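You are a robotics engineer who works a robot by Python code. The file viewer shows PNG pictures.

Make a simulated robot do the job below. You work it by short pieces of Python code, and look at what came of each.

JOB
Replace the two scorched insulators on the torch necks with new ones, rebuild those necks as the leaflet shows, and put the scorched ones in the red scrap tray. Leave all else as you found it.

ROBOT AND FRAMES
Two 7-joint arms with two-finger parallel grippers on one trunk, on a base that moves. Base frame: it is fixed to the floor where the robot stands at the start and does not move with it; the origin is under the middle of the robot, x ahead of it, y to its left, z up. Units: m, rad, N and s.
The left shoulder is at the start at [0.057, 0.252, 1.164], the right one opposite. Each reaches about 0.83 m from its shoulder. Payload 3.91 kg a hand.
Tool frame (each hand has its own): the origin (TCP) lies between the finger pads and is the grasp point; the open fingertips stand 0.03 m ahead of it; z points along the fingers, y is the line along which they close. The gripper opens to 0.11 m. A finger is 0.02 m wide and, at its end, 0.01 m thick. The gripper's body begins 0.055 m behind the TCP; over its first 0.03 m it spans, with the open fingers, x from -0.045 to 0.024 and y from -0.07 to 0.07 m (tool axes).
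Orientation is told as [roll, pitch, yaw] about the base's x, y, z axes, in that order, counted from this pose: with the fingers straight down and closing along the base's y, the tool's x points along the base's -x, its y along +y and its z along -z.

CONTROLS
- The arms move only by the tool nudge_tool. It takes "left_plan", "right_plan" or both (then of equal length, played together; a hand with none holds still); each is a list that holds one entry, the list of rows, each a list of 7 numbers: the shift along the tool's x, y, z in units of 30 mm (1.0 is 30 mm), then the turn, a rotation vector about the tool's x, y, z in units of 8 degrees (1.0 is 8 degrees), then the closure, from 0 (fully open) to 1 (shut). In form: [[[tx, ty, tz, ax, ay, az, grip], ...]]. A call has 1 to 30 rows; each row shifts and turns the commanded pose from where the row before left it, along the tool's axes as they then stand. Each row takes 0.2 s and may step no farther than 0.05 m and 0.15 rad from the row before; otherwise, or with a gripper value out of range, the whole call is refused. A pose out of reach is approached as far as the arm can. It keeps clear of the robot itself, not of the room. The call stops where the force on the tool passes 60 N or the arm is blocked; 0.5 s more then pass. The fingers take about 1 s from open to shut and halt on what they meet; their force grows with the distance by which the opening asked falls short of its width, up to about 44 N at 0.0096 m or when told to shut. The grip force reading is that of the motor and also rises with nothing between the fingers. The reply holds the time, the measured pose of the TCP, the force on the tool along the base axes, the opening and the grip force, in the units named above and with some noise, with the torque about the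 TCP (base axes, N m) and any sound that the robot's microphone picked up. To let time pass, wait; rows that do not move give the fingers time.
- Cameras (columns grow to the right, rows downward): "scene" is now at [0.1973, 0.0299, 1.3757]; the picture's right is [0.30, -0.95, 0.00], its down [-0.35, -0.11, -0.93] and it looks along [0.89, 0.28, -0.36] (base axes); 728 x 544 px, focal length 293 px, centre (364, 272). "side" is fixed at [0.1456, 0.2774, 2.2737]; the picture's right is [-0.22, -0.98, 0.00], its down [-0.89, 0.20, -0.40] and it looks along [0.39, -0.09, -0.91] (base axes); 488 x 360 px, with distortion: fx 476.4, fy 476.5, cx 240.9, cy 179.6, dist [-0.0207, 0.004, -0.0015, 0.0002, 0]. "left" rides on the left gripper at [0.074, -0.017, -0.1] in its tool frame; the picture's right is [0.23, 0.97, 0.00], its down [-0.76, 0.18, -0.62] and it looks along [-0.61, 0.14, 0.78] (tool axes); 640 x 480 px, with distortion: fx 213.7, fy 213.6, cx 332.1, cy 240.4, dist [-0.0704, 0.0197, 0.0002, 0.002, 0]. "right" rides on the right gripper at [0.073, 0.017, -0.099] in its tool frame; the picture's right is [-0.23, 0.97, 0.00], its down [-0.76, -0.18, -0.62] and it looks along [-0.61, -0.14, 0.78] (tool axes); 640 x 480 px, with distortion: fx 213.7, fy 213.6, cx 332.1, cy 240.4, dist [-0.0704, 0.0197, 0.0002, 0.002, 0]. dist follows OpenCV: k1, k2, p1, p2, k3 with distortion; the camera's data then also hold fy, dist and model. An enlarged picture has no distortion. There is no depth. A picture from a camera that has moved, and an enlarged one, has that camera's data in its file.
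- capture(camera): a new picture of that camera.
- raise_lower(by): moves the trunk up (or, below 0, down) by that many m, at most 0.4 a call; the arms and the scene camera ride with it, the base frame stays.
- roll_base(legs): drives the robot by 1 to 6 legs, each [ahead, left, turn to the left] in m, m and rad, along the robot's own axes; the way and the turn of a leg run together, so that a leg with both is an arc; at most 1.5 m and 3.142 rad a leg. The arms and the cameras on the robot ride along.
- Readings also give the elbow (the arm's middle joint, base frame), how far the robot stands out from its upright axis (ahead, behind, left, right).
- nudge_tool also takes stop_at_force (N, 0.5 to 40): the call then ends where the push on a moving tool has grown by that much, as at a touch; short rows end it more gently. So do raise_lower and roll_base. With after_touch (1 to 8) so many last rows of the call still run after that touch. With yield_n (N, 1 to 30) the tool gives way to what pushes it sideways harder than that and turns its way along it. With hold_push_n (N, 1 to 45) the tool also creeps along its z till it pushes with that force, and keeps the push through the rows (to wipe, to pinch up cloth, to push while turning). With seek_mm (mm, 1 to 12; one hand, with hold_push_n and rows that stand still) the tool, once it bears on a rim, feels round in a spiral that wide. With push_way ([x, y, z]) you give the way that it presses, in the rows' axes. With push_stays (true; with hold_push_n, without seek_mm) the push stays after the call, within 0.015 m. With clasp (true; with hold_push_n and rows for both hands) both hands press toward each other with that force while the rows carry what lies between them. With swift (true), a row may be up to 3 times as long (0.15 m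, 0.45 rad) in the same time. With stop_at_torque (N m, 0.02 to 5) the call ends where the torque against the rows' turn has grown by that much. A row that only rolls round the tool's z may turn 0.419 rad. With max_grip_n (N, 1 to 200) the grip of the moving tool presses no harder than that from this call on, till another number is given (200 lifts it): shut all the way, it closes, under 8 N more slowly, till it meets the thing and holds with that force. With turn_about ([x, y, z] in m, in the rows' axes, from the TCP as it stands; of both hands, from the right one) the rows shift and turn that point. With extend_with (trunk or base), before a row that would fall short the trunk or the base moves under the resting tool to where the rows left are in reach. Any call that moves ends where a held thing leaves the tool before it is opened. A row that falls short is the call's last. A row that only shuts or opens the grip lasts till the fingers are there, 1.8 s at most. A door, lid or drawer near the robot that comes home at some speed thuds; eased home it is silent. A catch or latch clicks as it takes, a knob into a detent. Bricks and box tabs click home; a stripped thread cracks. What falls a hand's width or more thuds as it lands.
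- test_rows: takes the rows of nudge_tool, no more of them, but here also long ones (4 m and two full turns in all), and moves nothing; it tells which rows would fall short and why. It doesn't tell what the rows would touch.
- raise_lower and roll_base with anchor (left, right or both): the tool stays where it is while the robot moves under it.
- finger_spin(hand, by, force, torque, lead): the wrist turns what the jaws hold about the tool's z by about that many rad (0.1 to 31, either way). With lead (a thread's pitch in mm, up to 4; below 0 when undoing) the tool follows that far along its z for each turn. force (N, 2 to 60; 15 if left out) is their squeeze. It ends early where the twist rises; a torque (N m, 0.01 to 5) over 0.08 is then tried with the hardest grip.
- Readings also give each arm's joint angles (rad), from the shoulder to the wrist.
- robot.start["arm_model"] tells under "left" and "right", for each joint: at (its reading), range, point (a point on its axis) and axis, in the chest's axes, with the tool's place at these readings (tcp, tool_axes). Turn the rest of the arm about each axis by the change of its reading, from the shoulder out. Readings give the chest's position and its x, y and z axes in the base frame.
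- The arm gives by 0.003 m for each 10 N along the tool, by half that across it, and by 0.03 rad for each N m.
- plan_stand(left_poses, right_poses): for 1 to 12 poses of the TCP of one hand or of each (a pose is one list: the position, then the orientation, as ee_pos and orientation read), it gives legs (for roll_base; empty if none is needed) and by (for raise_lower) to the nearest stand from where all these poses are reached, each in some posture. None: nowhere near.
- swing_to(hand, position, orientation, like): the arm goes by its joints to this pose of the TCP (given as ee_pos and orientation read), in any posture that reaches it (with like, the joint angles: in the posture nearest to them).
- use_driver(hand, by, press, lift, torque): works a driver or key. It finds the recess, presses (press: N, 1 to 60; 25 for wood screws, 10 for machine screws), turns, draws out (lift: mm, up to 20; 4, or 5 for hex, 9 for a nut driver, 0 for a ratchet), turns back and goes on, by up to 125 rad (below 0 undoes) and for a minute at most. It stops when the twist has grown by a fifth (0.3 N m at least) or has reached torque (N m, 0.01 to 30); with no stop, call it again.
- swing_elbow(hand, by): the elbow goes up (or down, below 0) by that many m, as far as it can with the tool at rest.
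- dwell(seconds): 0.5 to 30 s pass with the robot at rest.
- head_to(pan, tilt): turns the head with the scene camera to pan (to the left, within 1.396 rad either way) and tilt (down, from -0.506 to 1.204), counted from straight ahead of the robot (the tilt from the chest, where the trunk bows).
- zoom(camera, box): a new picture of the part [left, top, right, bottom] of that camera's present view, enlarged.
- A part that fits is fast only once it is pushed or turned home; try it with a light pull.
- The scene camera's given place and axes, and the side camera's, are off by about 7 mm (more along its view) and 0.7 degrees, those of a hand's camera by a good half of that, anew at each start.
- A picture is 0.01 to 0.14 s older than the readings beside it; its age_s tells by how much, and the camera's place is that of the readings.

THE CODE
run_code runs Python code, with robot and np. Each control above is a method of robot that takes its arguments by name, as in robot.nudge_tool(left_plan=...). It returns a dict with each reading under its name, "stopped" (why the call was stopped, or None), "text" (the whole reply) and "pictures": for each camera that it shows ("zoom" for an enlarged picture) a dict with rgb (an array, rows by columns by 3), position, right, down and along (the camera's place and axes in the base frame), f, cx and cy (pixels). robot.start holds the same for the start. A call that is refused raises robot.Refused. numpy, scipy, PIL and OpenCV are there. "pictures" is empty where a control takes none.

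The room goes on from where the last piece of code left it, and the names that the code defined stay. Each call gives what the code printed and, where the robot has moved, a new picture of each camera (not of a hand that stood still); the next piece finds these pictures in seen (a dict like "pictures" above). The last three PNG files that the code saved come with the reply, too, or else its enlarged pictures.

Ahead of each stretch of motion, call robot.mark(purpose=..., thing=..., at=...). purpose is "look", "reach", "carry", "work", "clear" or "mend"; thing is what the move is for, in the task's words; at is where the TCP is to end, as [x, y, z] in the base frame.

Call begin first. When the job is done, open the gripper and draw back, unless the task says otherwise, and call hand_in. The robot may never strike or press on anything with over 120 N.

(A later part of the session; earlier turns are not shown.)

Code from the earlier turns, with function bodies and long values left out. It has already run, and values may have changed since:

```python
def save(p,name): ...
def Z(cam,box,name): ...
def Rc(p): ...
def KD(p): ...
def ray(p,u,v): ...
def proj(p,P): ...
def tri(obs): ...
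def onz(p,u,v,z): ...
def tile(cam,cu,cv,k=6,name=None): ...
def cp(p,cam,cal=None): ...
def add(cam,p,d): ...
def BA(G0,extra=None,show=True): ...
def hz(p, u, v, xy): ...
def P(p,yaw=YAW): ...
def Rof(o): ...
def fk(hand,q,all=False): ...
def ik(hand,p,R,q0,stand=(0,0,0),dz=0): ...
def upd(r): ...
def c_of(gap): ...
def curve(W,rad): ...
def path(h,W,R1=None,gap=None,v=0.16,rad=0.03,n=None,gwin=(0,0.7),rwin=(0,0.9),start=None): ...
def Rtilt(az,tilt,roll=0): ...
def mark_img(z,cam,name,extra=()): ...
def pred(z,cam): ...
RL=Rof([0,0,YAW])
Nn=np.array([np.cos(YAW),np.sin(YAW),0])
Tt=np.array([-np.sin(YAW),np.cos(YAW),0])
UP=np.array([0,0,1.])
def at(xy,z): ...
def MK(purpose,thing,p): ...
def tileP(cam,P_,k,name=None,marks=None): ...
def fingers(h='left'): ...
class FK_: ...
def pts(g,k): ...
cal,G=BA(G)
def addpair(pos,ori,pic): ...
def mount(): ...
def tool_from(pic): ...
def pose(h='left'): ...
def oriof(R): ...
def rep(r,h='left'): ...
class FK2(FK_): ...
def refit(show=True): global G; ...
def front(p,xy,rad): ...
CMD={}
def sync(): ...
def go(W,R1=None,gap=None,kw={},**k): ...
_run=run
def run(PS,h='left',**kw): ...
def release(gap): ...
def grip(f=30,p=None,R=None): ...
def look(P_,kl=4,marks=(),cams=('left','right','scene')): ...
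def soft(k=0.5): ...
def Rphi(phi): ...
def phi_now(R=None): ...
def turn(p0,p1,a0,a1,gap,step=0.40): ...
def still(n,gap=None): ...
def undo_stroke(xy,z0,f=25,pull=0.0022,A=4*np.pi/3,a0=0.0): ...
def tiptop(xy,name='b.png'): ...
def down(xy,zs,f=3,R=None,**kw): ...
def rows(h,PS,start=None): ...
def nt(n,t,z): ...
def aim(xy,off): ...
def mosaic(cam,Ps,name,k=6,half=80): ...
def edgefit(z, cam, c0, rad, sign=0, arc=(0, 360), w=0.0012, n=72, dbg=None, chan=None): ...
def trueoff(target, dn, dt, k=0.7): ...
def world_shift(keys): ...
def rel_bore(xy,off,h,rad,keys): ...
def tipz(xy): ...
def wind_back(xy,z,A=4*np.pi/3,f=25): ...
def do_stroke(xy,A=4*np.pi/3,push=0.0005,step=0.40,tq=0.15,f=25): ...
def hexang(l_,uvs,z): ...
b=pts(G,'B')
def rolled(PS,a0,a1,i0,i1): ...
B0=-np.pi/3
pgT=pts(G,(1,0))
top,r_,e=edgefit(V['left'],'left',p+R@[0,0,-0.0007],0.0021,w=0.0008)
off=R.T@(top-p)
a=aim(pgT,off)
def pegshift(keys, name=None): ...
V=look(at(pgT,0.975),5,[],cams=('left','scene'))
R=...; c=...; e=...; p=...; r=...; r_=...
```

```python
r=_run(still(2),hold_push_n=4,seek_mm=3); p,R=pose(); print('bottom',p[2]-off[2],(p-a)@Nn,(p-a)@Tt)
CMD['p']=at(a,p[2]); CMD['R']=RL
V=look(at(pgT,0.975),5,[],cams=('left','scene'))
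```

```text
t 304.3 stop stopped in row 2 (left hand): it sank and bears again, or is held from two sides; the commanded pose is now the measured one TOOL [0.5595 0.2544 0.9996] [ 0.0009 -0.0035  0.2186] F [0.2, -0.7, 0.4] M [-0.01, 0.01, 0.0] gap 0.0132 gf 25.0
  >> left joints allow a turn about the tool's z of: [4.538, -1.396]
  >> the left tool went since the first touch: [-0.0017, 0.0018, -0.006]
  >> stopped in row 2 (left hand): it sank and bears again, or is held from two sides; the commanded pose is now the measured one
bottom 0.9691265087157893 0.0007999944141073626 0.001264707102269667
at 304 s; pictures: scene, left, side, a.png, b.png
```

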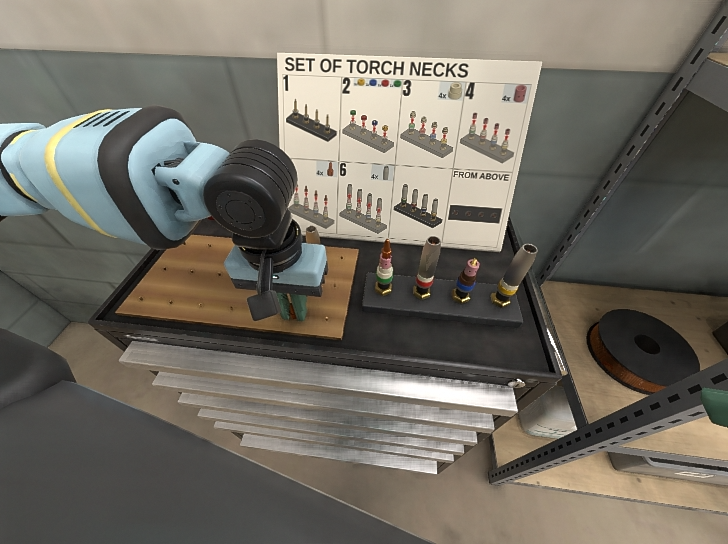

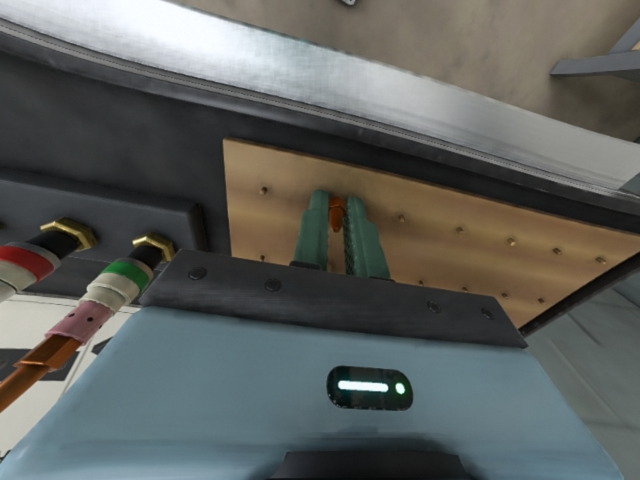

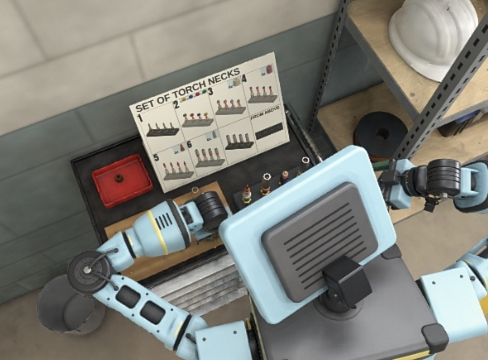

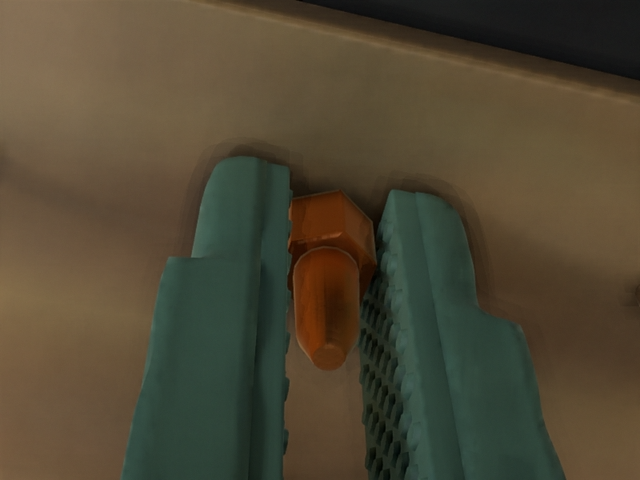

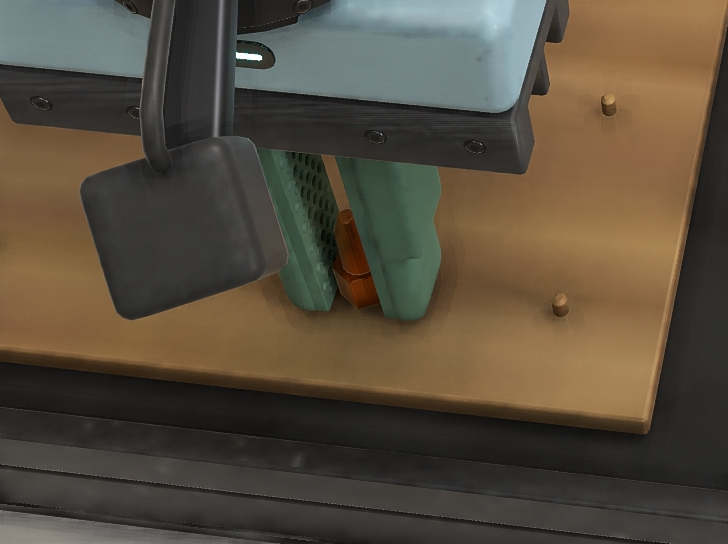

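```python
CMD['p']=at(a,0.9986)
MK('clear','contact tip of the blue torch neck',at(pgT,1.04))
r=release(0.028)
MK('reach','gas diffuser of the blue torch neck',at(b,1.073))
c=CMD['p'].copy()
r=go([at(c,1.135),at(b,1.145),at(b,1.0735)],RL,gap=0.031,rad=[0.05,0.025],v=0.17)
zl_=tileP('left',at(b,1.055),6); c,r_,e=edgefit(zl_,'left',at(b,1.055),0.008,w=0.002,dbg='a.png'); p,R=pose(); print(R.T@(c-p),r_,e); D=world_shift('RY')
z=tileP('right',at(b,1.05),6,'b.png'); z=tileP('scene',at(pgT,0.98),6,'c.png')
```

```text
t 304.8 stop None TOOL [0.5595 0.2544 0.9996] [ 0.0008 -0.0036  0.2186] F [-1.0, 0.0, -0.3] M [0.0, 0.0, -0.01] gap 0.0277 gf 0.1
  >> left joints allow a turn about the tool's z of: [4.538, -1.396]
t 308.9 stop None TOOL [0.6663 0.0211 1.0718] [ 0.0007 -0.0049  0.2173] F [0.3, 0.7, -0.5] M [-0.02, -0.01, 0.01] gap 0.0299 gf 0.0
  >> left joints allow a turn about the tool's z of: [4.538, -1.92]
[-0.0024 -0.0013  0.0169] 0.0064159632960704635 0.23293707560468216
    R -0.05 0.6 8.05 0.263
    Y 0.44 0.88 8.55 0.377
at 309 s; pictures: scene, left, side, a.png, b.png, c.png
```

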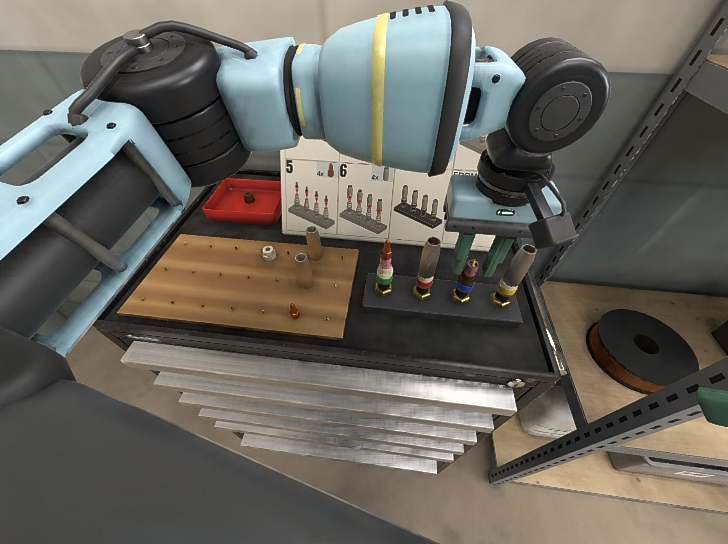

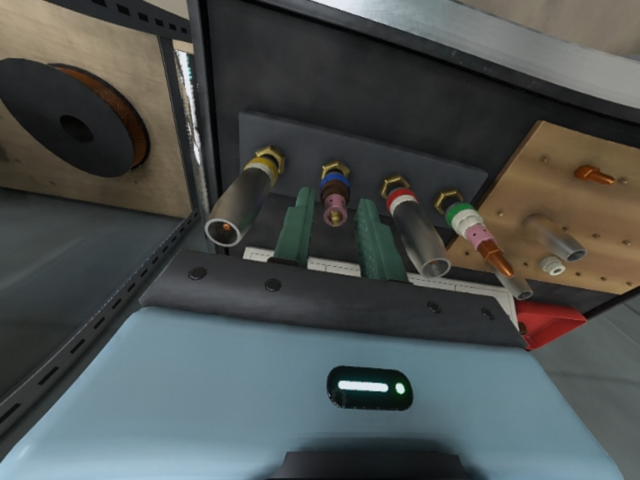

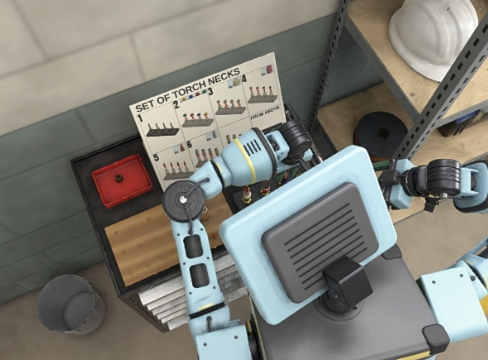

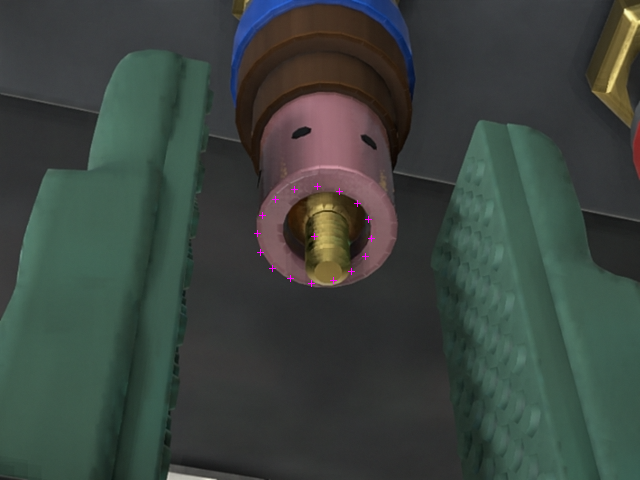

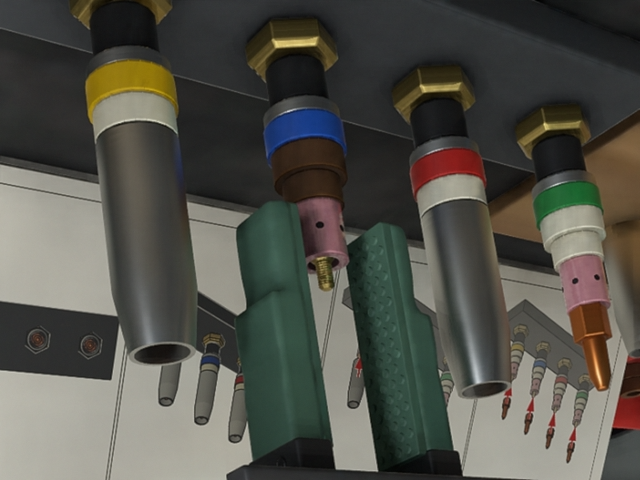

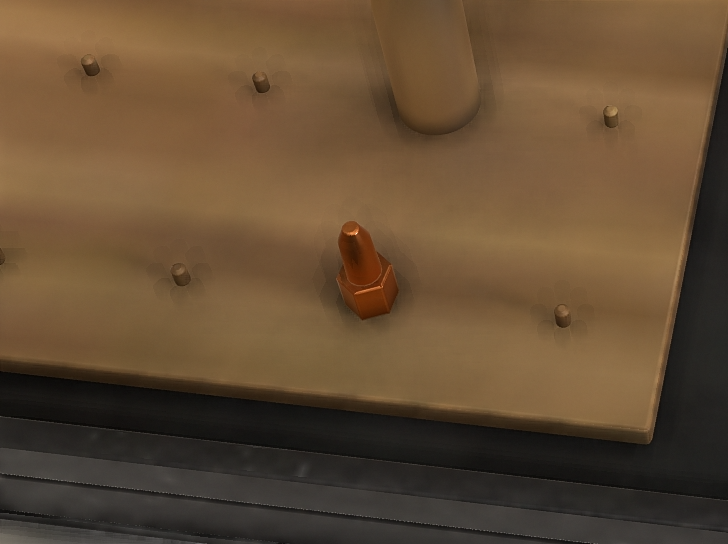

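```python
c0=onz(cp(zl_,'left'),327,228,1.055); c,r_,e=edgefit(zl_,'left',c0,0.008,w=0.0008); d=R.T@(c-p); print(d,r_,e)
# part is d ahead of the tool: the tool is at b - d
CMD['p']=at(b-0.8*(RL@np.array([d[0],d[1],0])),1.0727)
r=grip(f=12,p=at(b,1.0735),R=RL); p,R=pose()
zl_=tileP('left',at(b,1.055),6); c,r_,e=edgefit(zl_,'left',at(p,1.055),0.005,w=0.0015,dbg='c.png'); off=R.T@(c-p); print(off,r_,e)
off=np.array([0,0,p[2]-1.0375])
pgD=pts(G,(2,0)); zf=0.9678+off[2]
MK('carry','gas diffuser of the blue torch neck',at(pgD,zf))
c=CMD['p'].copy()
r=go([at(c,1.155),at(pgD,1.135),at(pgD,zf+0.013)],RL,rad=[0.03,0.05],v=0.17); soft(0.3); p,R=pose()
V=look(at(pgD,0.985),5,[pgD],cams=('left','scene'))
```

```text
[-0.0013 -0.0002  0.0169] 0.007883562098543044 0.045229705341759754
t 310.4 stop None TOOL [0.6686 0.0222 1.0743] [ 0.0001 -0.0045  0.2191] F [-0.3, 1.2, -0.4] M [-0.01, -0.03, 0.02] gap 0.0152 gf 12.1
  >> left joints allow a turn about the tool's z of: [4.538, -1.92]
[-0.0012 -0.0002  0.0193] 0.0049773672550536266 0.045339471671692735
t 314.7 stop None TOOL [0.5492 0.3037 1.0197] [ 0.0021 -0.0064  0.2169] F [0.9, -0.4, -0.1] M [0.0, 0.01, 0.01] gap 0.0152 gf 11.5
  >> left joints allow a turn about the tool's z of: [4.363, -1.571]
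at 315 s; pictures: scene, left, side, c.png, a.png, b.png
```

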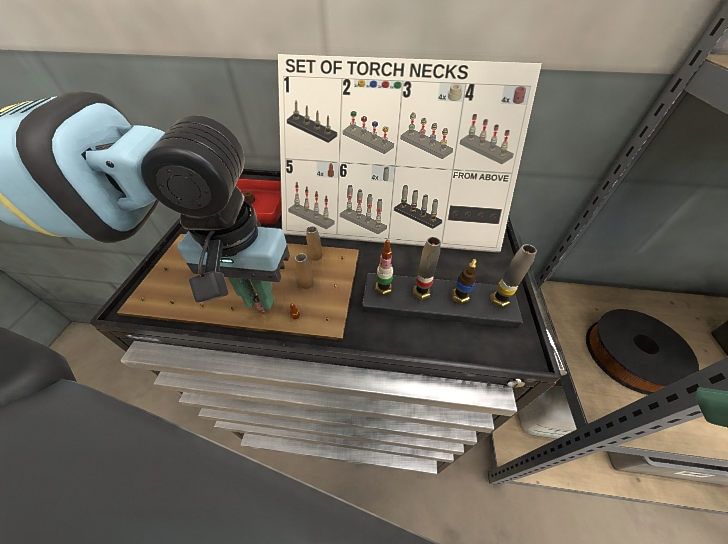

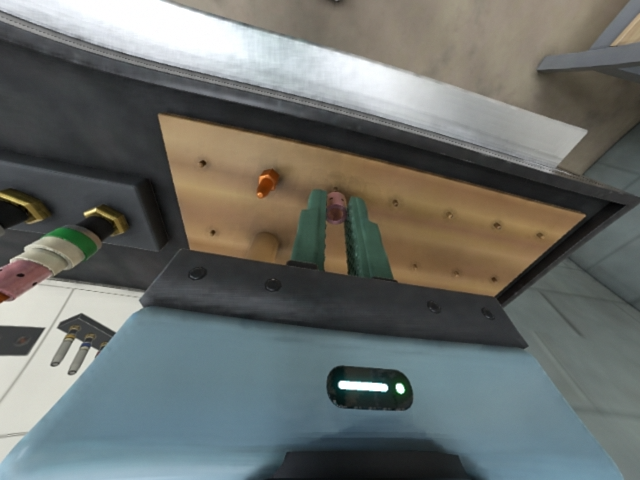

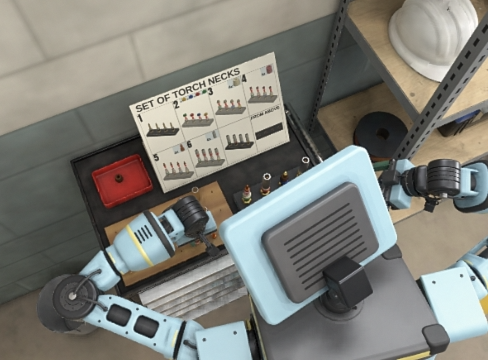

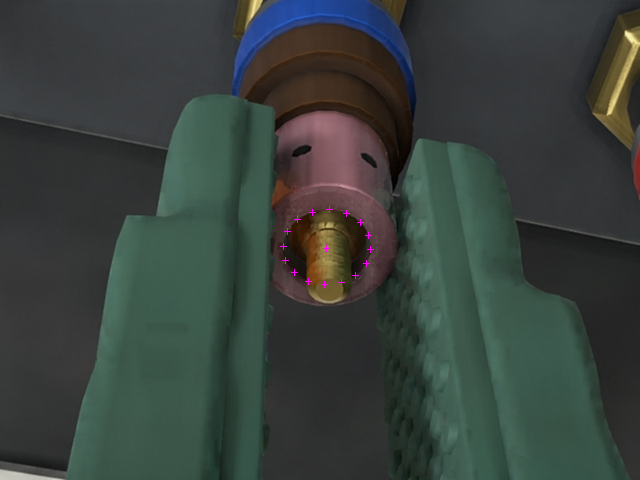

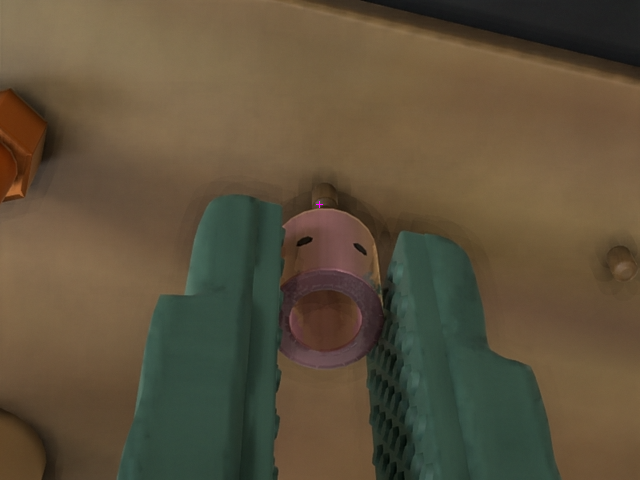

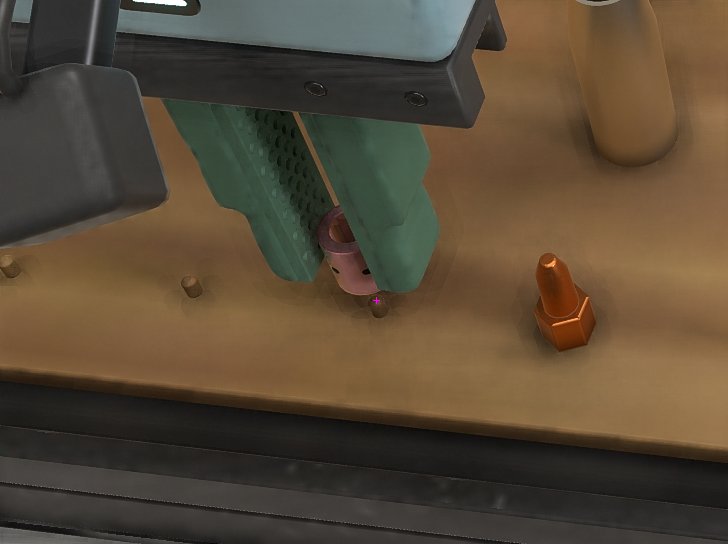

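```python
off[0]=-0.0012; a=aim(pgD,off); trueoff(pgD,2.1,0.9,0.8)
r=down(a,[zf+d for d in (0.0115,0.008,0.004,0.002,0.0005,-0.001,-0.0025,-0.004,-0.0055)]); DIFP=pose(); print(DIFP[0][2]-off[2])
assert r['stopped'] and DIFP[0][2]-off[2]<0.9705
MK('clear','gas diffuser of the blue torch neck',at(pgD,1.04))
r=release(0.030)
MK('reach','scorched insulator of the blue torch neck',at(b,1.060))
c=CMD['p'].copy()
r=go([at(c,1.135),at(b,1.145),at(b,1.0635)],RL,gap=0.033,rad=[0.05,0.025],v=0.17); p,R=pose()
V=look(at(b,1.035),6,fingers()[-2:-1],cams=('left','right')); z=tileP('scene',at(pgD,0.98),6,'c.png')
```

```text
t 316.6 stop stopped in row 7 (left hand): the force on the tool changed by as much as was asked; the commanded pose now lies on the row's line, as far along as the tool got TOOL [0.5444 0.2993 1.0046] [ 0.0006 -0.0053  0.216 ] F [0.2, -1.1, 0.0] M [-0.02, 0.0, 0.04] gap 0.0152 gf 12.0
  >> left joints allow a turn about the tool's z of: [4.363, -1.571]
  >> stopped in row 7 (left hand): the force on the tool changed by as much as was asked; the commanded pose now lies on the row's line, as far along as the tool got
0.9677699365855539
t 317.1 stop None TOOL [0.5449 0.3014 1.0059] [ 0.0012 -0.0062  0.2169] F [0.0, 0.0, -0.3] M [-0.01, 0.0, 0.01] gap 0.0304 gf 0.0
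  >> left joints allow a turn about the tool's z of: [4.363, -1.571]
t 321.7 stop None TOOL [0.6697 0.0215 1.0641] [ 0.0022 -0.0022  0.218 ] F [-0.5, -0.2, 0.2] M [-0.04, 0.03, 0.01] gap 0.0329 gf 0.2
  >> left joints allow a turn about the tool's z of: [4.538, -1.92]
at 322 s; pictures: scene, left, side, a.png, b.png, c.png
```

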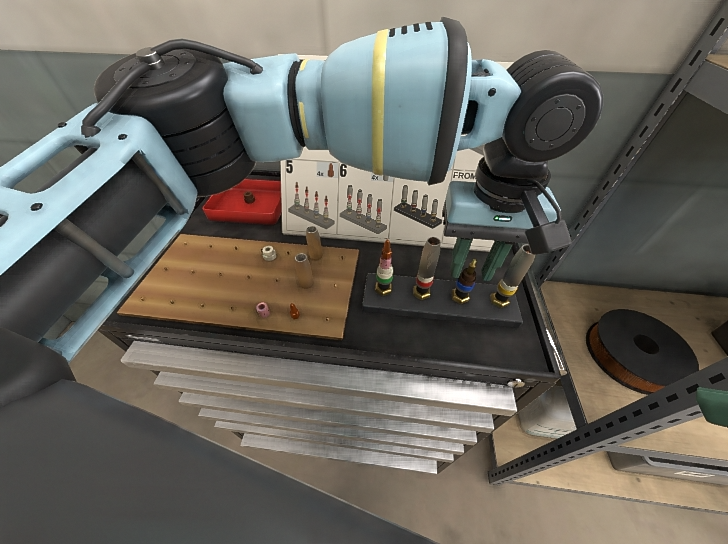

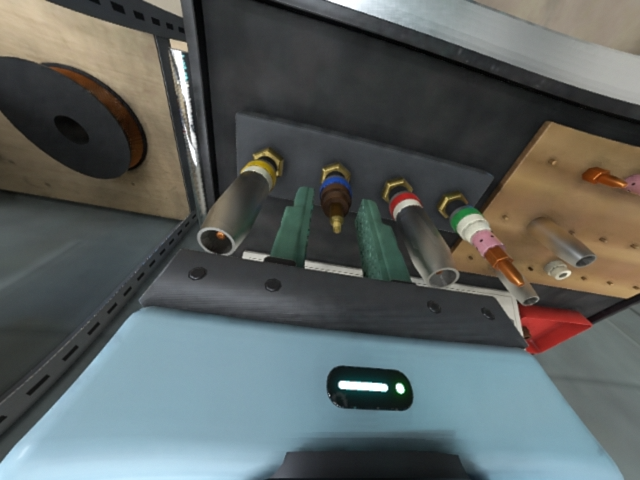

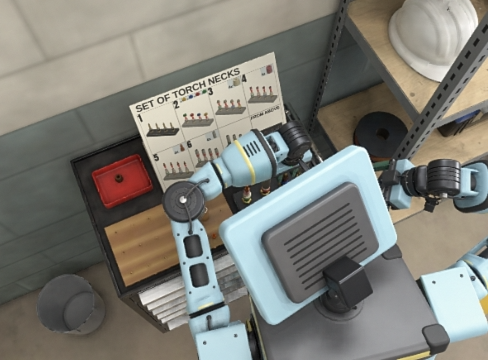

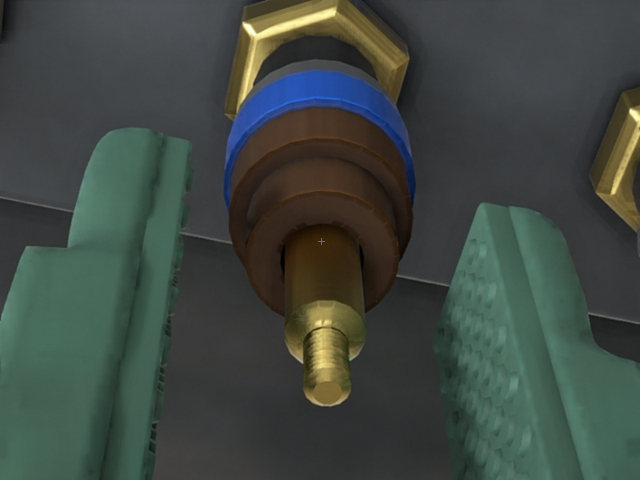

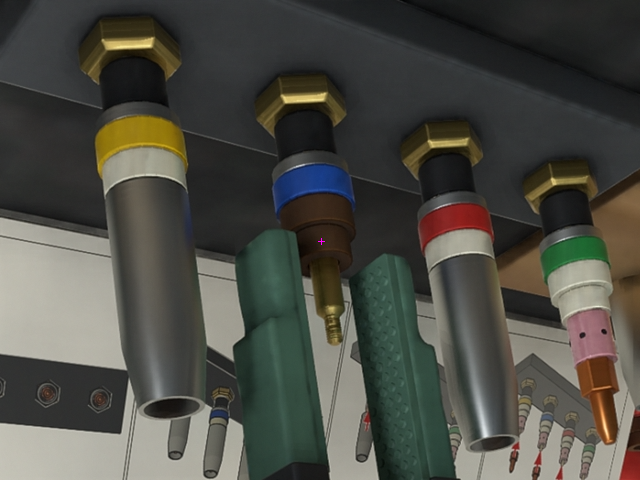

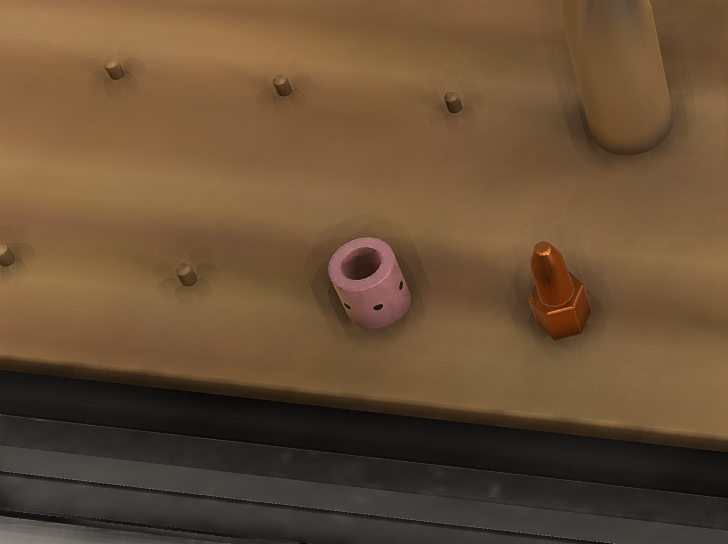

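```python
soft(0.5)
r=run([(at(b,1.0603),RL,0.029)]); p,R=pose(); assert 1.058<p[2]<1.0622
r=grip(f=20); p,R=pose(); hI=p[2]-1.020; assert 0.0165<r['left_finger_gap']<0.0185
tr2=nt(0.848,0.315,1.004)
MK('carry','scorched insulator of the blue torch neck',tr2)
c=CMD['p'].copy()
r=run([(at(b,c[2]+d),RL,0.0) for d in (0.004,0.012)],stop_at_force=14); assert not r['stopped']
PS=path('left',[at(b,1.158),nt(0.69,0.05,1.158),nt(0.72,0.315,1.11),at(tr2,1.08),at(tr2,1.016)],RL,rad=[0.028,0.08,0.10,0.04],v=0.2,start=(CMD['p'],CMD['R']))
t=robot.test_rows(left_plan=[rows('left',PS,(CMD['p'],CMD['R']))])['text']; print(len(PS),t); assert 'every row' in t
r=run(PS); soft(0.3)
V=look(at(tr2,0.98),3,[],cams=('left','scene'));zS=tileP('scene',at(b,1.04),6,'c.png')
```

```text
t 322.5 stop None TOOL [0.6665 0.0206 1.0613] [ 0.0029 -0.0007  0.2169] F [0.1, 0.2, -0.3] M [0.02, 0.01, -0.01] gap 0.0297 gf 0.0
  >> left joints allow a turn about the tool's z of: [4.538, -1.92]
t 323.7 stop None TOOL [0.6665 0.0207 1.0613] [ 0.0023 -0.0012  0.2167] F [0.2, -0.7, 0.6] M [0.03, 0.01, -0.02] gap 0.0177 gf 16.8
  >> left joints allow a turn about the tool's z of: [4.538, -1.92]
t 324.7 stop None TOOL [0.6677 0.0221 1.0729] [ 0.0011 -0.0012  0.2163] F [0.7, 0.0, -1.4] M [0.01, 0.0, 0.01] gap 0.0177 gf 16.7
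  >> left joints allow a turn about the tool's z of: [4.538, -1.92]
24 every row is in reach
t 329.8 stop None TOOL [0.761  0.4895 1.0158] [ 0.0027 -0.002   0.2171] F [0.0, 0.5, 0.2] M [0.0, 0.01, -0.04] gap 0.0177 gf 16.2
  >> left joints allow a turn about the tool's z of: [3.491, -2.443]
at 330 s; pictures: scene, left, side, a.png, b.png, c.png
```

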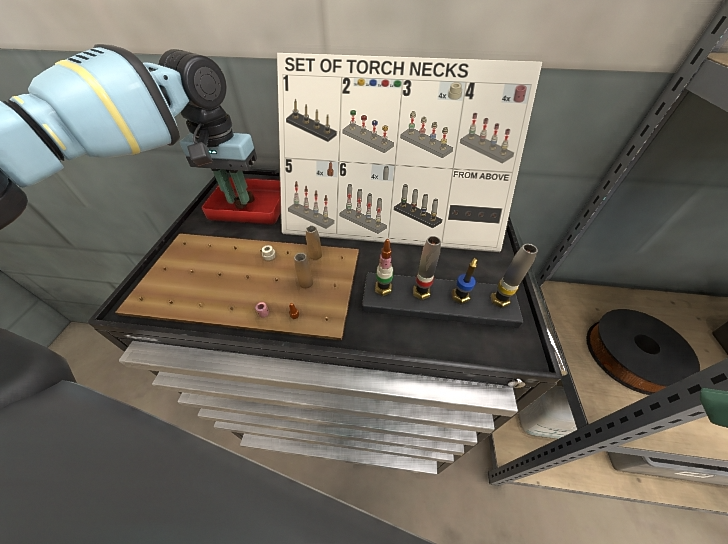

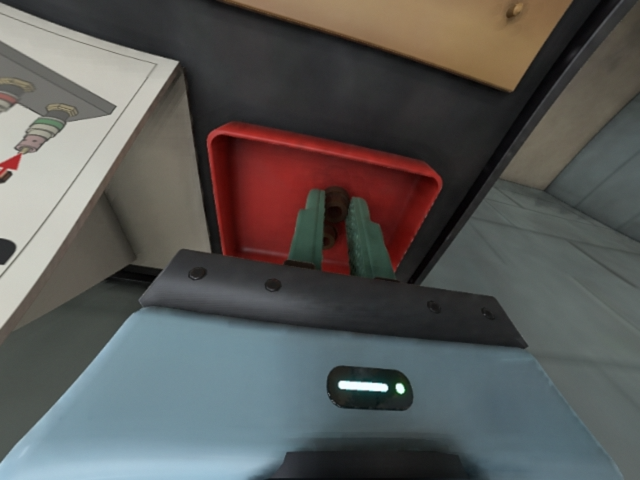

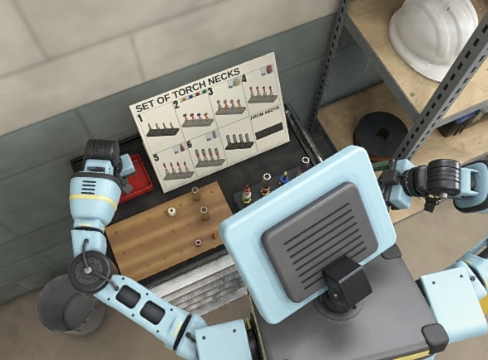

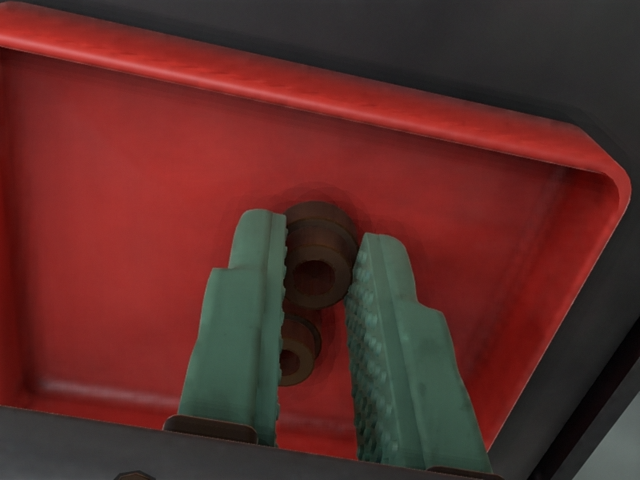

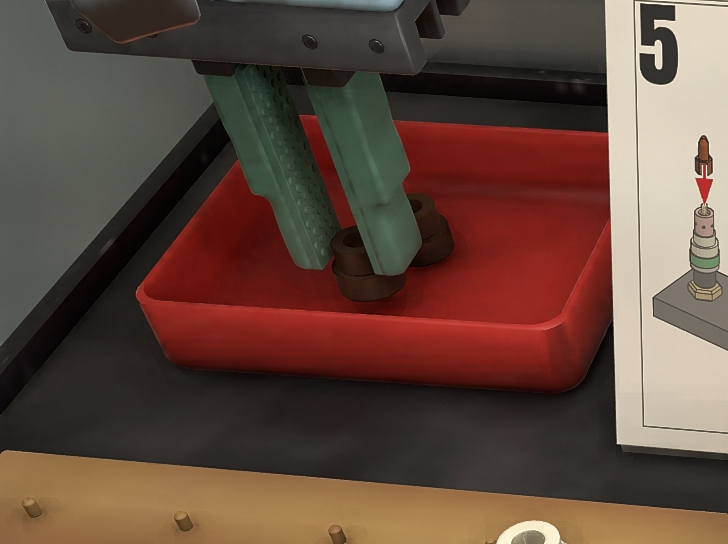

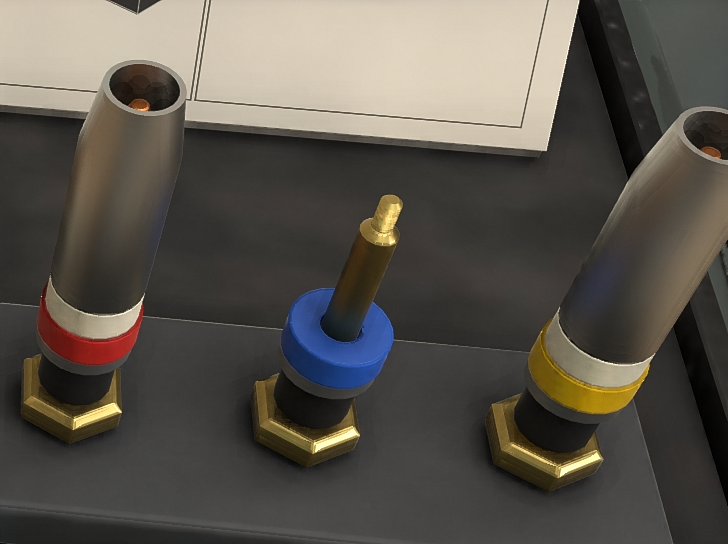

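```python
r=down(tr2,[1.012,1.008,1.006,1.004,1.002,1.000,0.998]); assert r['stopped']
MK('clear','scorched insulator in the red scrap tray',at(tr2,1.05))
r=release(0.032)
z=tileP('scene',pts(G,'IA'),6); ia,r_,e=edgefit(z,'scene',pts(G,'IA'),0.005); print(ia,r_,e,ia-pts(G,'IA')); assert e<0.12
MK('reach','new insulator',at(ia,1.0075))
c=CMD['p'].copy()
r=go([at(c,1.075),nt(0.75,0.285,1.075),at(ia,1.065),at(ia,1.021)],RL,gap=0.032,rad=[0.035,0.05,0.03],v=0.17); soft(0.3); p,R=pose()
V=look(ia,6,[ia]+fingers()[-2:-1],cams=('left','scene'))
c,r_,e=edgefit(V['left'],'left',ia,0.005,w=0.002); print(R.T@(c-p),r_,e)
```

```text
t 331.6 stop stopped in row 6 (left hand): the force on the tool changed by as much as was asked; the commanded pose now lies on the row's line, as far along as the tool got TOOL [0.759  0.4885 1.0068] [ 0.0025 -0.0017  0.2172] F [0.5, -0.3, 1.5] M [0.0, -0.02, -0.04] gap 0.0177 gf 16.5
  >> left joints allow a turn about the tool's z of: [3.491, -2.443]
  >> stopped in row 6 (left hand): the force on the tool changed by as much as was asked; the commanded pose now lies on the row's line, as far along as the tool got
t 332.1 stop None TOOL [0.7591 0.4884 1.0069] [ 0.0026 -0.0016  0.217 ] F [-0.4, 0.7, -0.6] M [0.0, -0.01, -0.01] gap 0.0323 gf 0.1
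  >> left joints allow a turn about the tool's z of: [3.491, -2.443]
[0.657  0.3582 0.9854] 0.004902250677062647 0.08142035078271019 [-0.0005 -0.0001  0.    ]
t 334.8 stop None TOOL [0.6557 0.3572 1.0198] [ 0.0029 -0.0022  0.2181] F [0.0, -0.1, 0.3] M [0.01, -0.04, 0.0] gap 0.0323 gf 0.1
  >> left joints allow a turn about the tool's z of: [4.014, -1.92]
[-0.0017  0.001   0.0344] 0.004917370637212203 0.0652376261071957
at 335 s; pictures: scene, left, side, a.png, b.png
```

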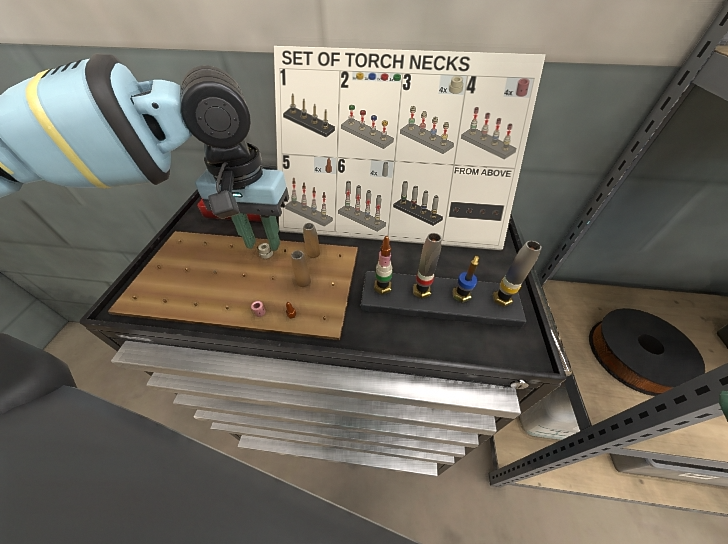

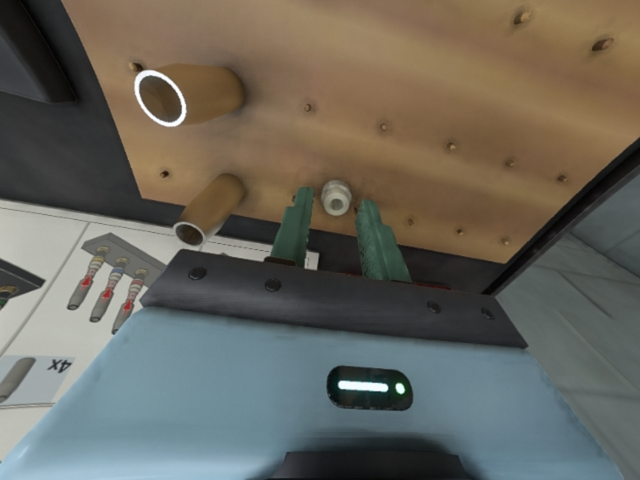

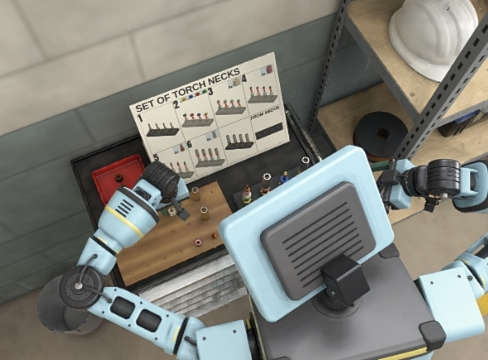

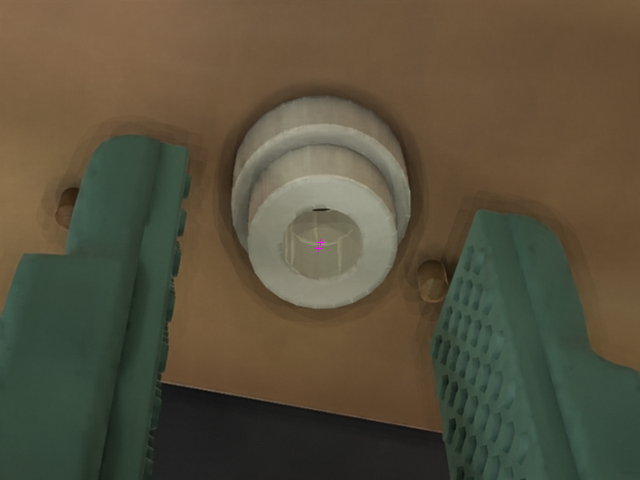

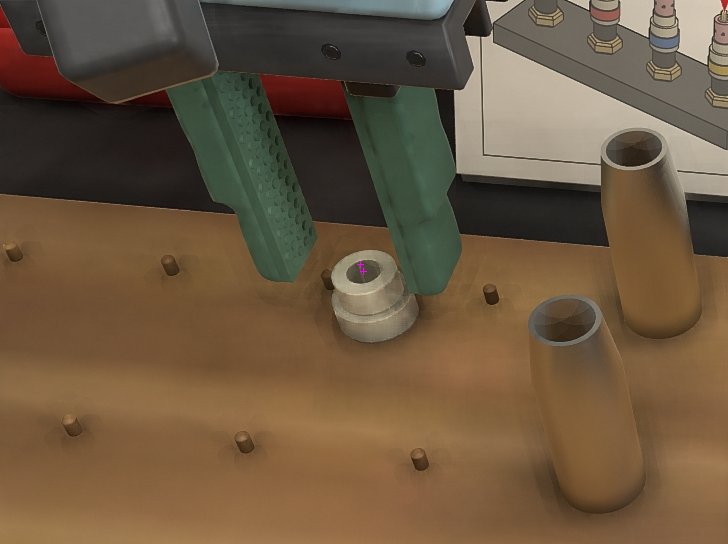

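```python
trueoff(ia,-1.7,-1.0,0.7); CMD['p'][2]=1.0203
r=go([at(ia,1.0074)],RL,gap=0.028,v=0.05); p,R=pose(); assert 1.0052<p[2]<1.0095
r=grip(f=20); p,R=pose(); assert 0.0165<r['left_finger_gap']<0.0185
zl_=tileP('left',ia,6); c,r_,e=edgefit(zl_,'left',at(p,0.9854),0.005,w=0.002); off=R.T@(c-p); print(off,r_,e); assert e<0.12; off[1]=0; off[2]=p[2]-0.9678
a=aim(b,off); zf=1.020+off[2]
MK('carry','new insulator for the blue torch neck',at(a,zf))
c=CMD['p'].copy()
r=go([at(c,1.15),at(a,1.155),at(a,1.072+off[2])],RL,rad=[0.07,0.025],v=0.19)
def world_shift(keys):
    D=[]
    for k in keys:
        z=tileP('left',pts(G,k),6); best=None
        for dn in (-0.0015,0,0.0015):
            for dt in (-0.0015,0,0.0015):
                c,r_,e=edgefit(z,'left',pts(G,k)+Nn*dn+Tt*dt,0.009,sign=-1); s=e+abs(r_-0.009)*300
                if best is None or s<best[0]: best=(s,c,r_,e)
        _,c,r_,e=best; D.append(c-pts(G,k)); print('   ',k,round(D[-1]@Nn*1000,2),round(D[-1]@Tt*1000,2),round(r_*1000,2),round(e,3))
    return D
def rel_bore(xy,off,h,rad,keys):
    p,R=pose(); top=p+R@(off-[0,0,h]); D=world_shift(keys); Dm=np.mean(D,0)
    V=look(at(xy,1.068),6,[at(xy,1.064)]); o={}
    for cam in ('left','scene'):
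        c,r_,e=edgefit(V[cam],cam,top-(Dm if cam=='scene' else 0),rad); d=c-at(xy,0)-(Dm if cam=='left' else 0); o[cam]=np.array([d@Nn,d@Tt])*1000; print('bore',cam,o[cam].round(2),round(r_*1000,2),round(e,3))
    return o
o=rel_bore(b,off,0.0176,0.005,'RY')
```

```text
t 335.7 stop None TOOL [0.6567 0.3576 1.0074] [ 0.0016 -0.0016  0.2175] F [-0.3, -0.1, 0.1] M [-0.01, 0.02, 0.01] gap 0.0283 gf 0.1
  >> left joints allow a turn about the tool's z of: [4.014, -1.92]
t 336.9 stop None TOOL [0.6568 0.3578 1.0081] [-0.0042 -0.0022  0.218 ] F [0.2, 0.4, 0.4] M [-0.02, -0.01, 0.01] gap 0.0163 gf 21.5
  >> left joints allow a turn about the tool's z of: [4.014, -1.92]
Traceback (most recent call last):
  File "code79", line 3, in <module>
    r=grip(f=20); p,R=pose(); assert 0.0165<r['left_finger_gap']<0.0185
                                     ^^^^^^^^^^^^^^^^^^^^^^^^^^^^^^^^^^
AssertionError
at 337 s; pictures: scene, left, side
```

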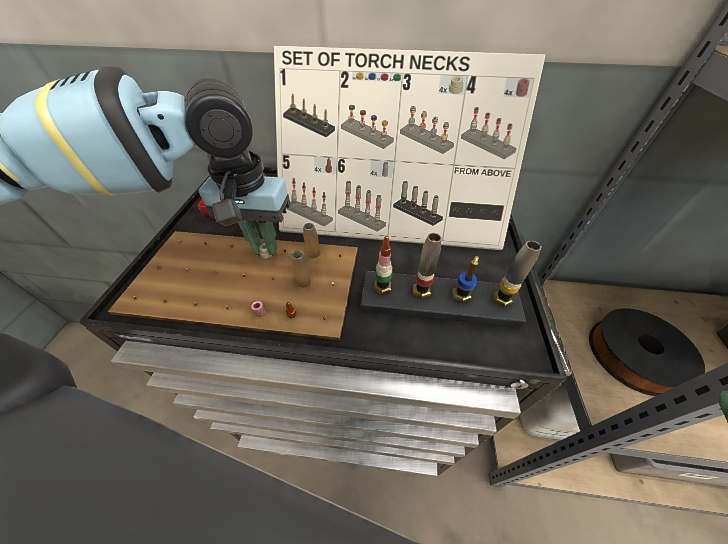

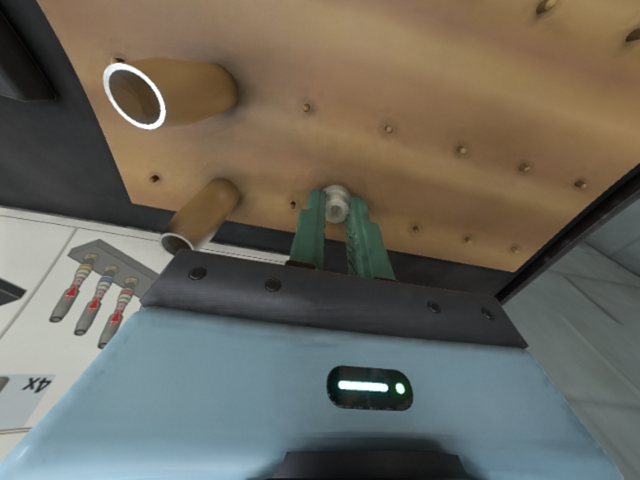

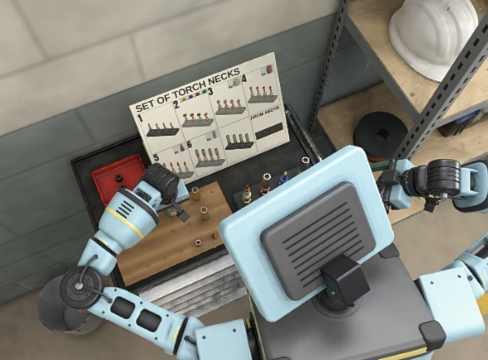

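```python
V=look(ia,6,[],cams=('left','scene','right'))
c,r_,e=edgefit(V['left'],'left',at(p,0.9854),0.005,w=0.002); off=R.T@(c-p); print(off,r_,e)
```

```text
[-0.001   0.0001  0.0227] 0.005053019252502084 0.04157161539061413
at 337 s; pictures: a.png, b.png, c.png
```

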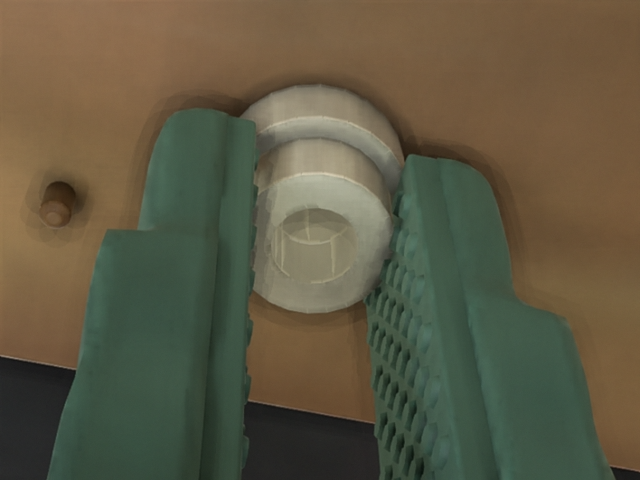

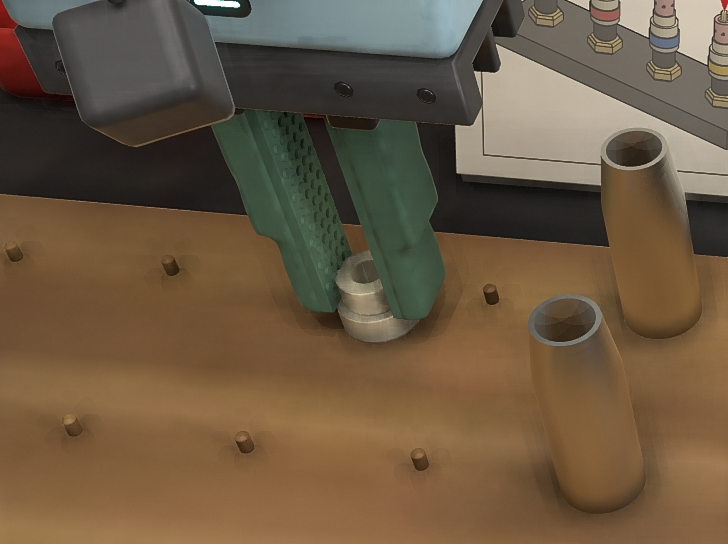

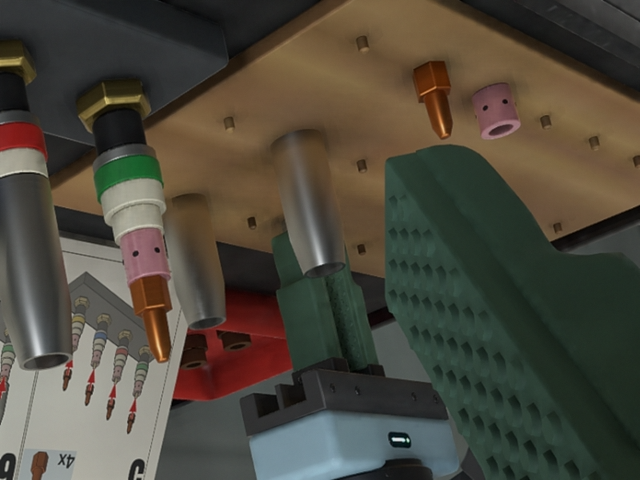

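```python
off[1]=0; off[2]=p[2]-0.9678
a=aim(b,off); zf=1.020+off[2]
MK('carry','new insulator for the blue torch neck',at(a,zf))
c=CMD['p'].copy()
r=go([at(c,1.15),at(a,1.155),at(a,1.072+off[2])],RL,rad=[0.06,0.025],v=0.19)
def world_shift(keys):
    D=[]
    for k in keys:
        z=tileP('left',pts(G,k),6); best=None
        for dn in (-0.0015,0,0.0015):
            for dt in (-0.0015,0,0.0015):
                c,r_,e=edgefit(z,'left',pts(G,k)+Nn*dn+Tt*dt,0.009,sign=-1); s=e+abs(r_-0.009)*300
                if best is None or s<best[0]: best=(s,c,r_,e)
        _,c,r_,e=best; D.append(c-pts(G,k)); print('   ',k,round(D[-1]@Nn*1000,2),round(D[-1]@Tt*1000,2),round(r_*1000,2),round(e,3))
    return D
def rel_bore(xy,off,h,rad,keys):
    p,R=pose(); top=p+R@(off-[0,0,h]); D=world_shift(keys); Dm=np.mean(D,0)
    V=look(at(xy,1.068),6,[at(xy,1.064)]); o={}
    for cam in ('left','scene'):
        c,r_,e=edgefit(V[cam],cam,top-(Dm if cam=='scene' else 0),rad); d=c-at(xy,0)-(Dm if cam=='left' else 0); o[cam]=np.array([d@Nn,d@Tt])*1000; print('bore',cam,o[cam].round(2),round(r_*1000,2),round(e,3))
    return o
o=rel_bore(b,off,0.0176,0.005,'RY')
```

```text
t 340.9 stop None TOOL [0.6672 0.0208 1.1109] [-0.0016 -0.0019  0.2178] F [0.2, 0.1, 0.7] M [0.0, -0.01, 0.01] gap 0.0162 gf 21.3
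  >> left joints allow a turn about the tool's z of: [4.538, -1.92]
    R -0.79 -0.58 8.93 0.028
    Y -1.08 0.19 8.92 0.023
bore left [-0.44  0.31] 5.01 0.034
bore scene [ 0.99 -1.06] 4.92 0.09
at 341 s; pictures: scene, left, side, a.png, b.png, c.png
```

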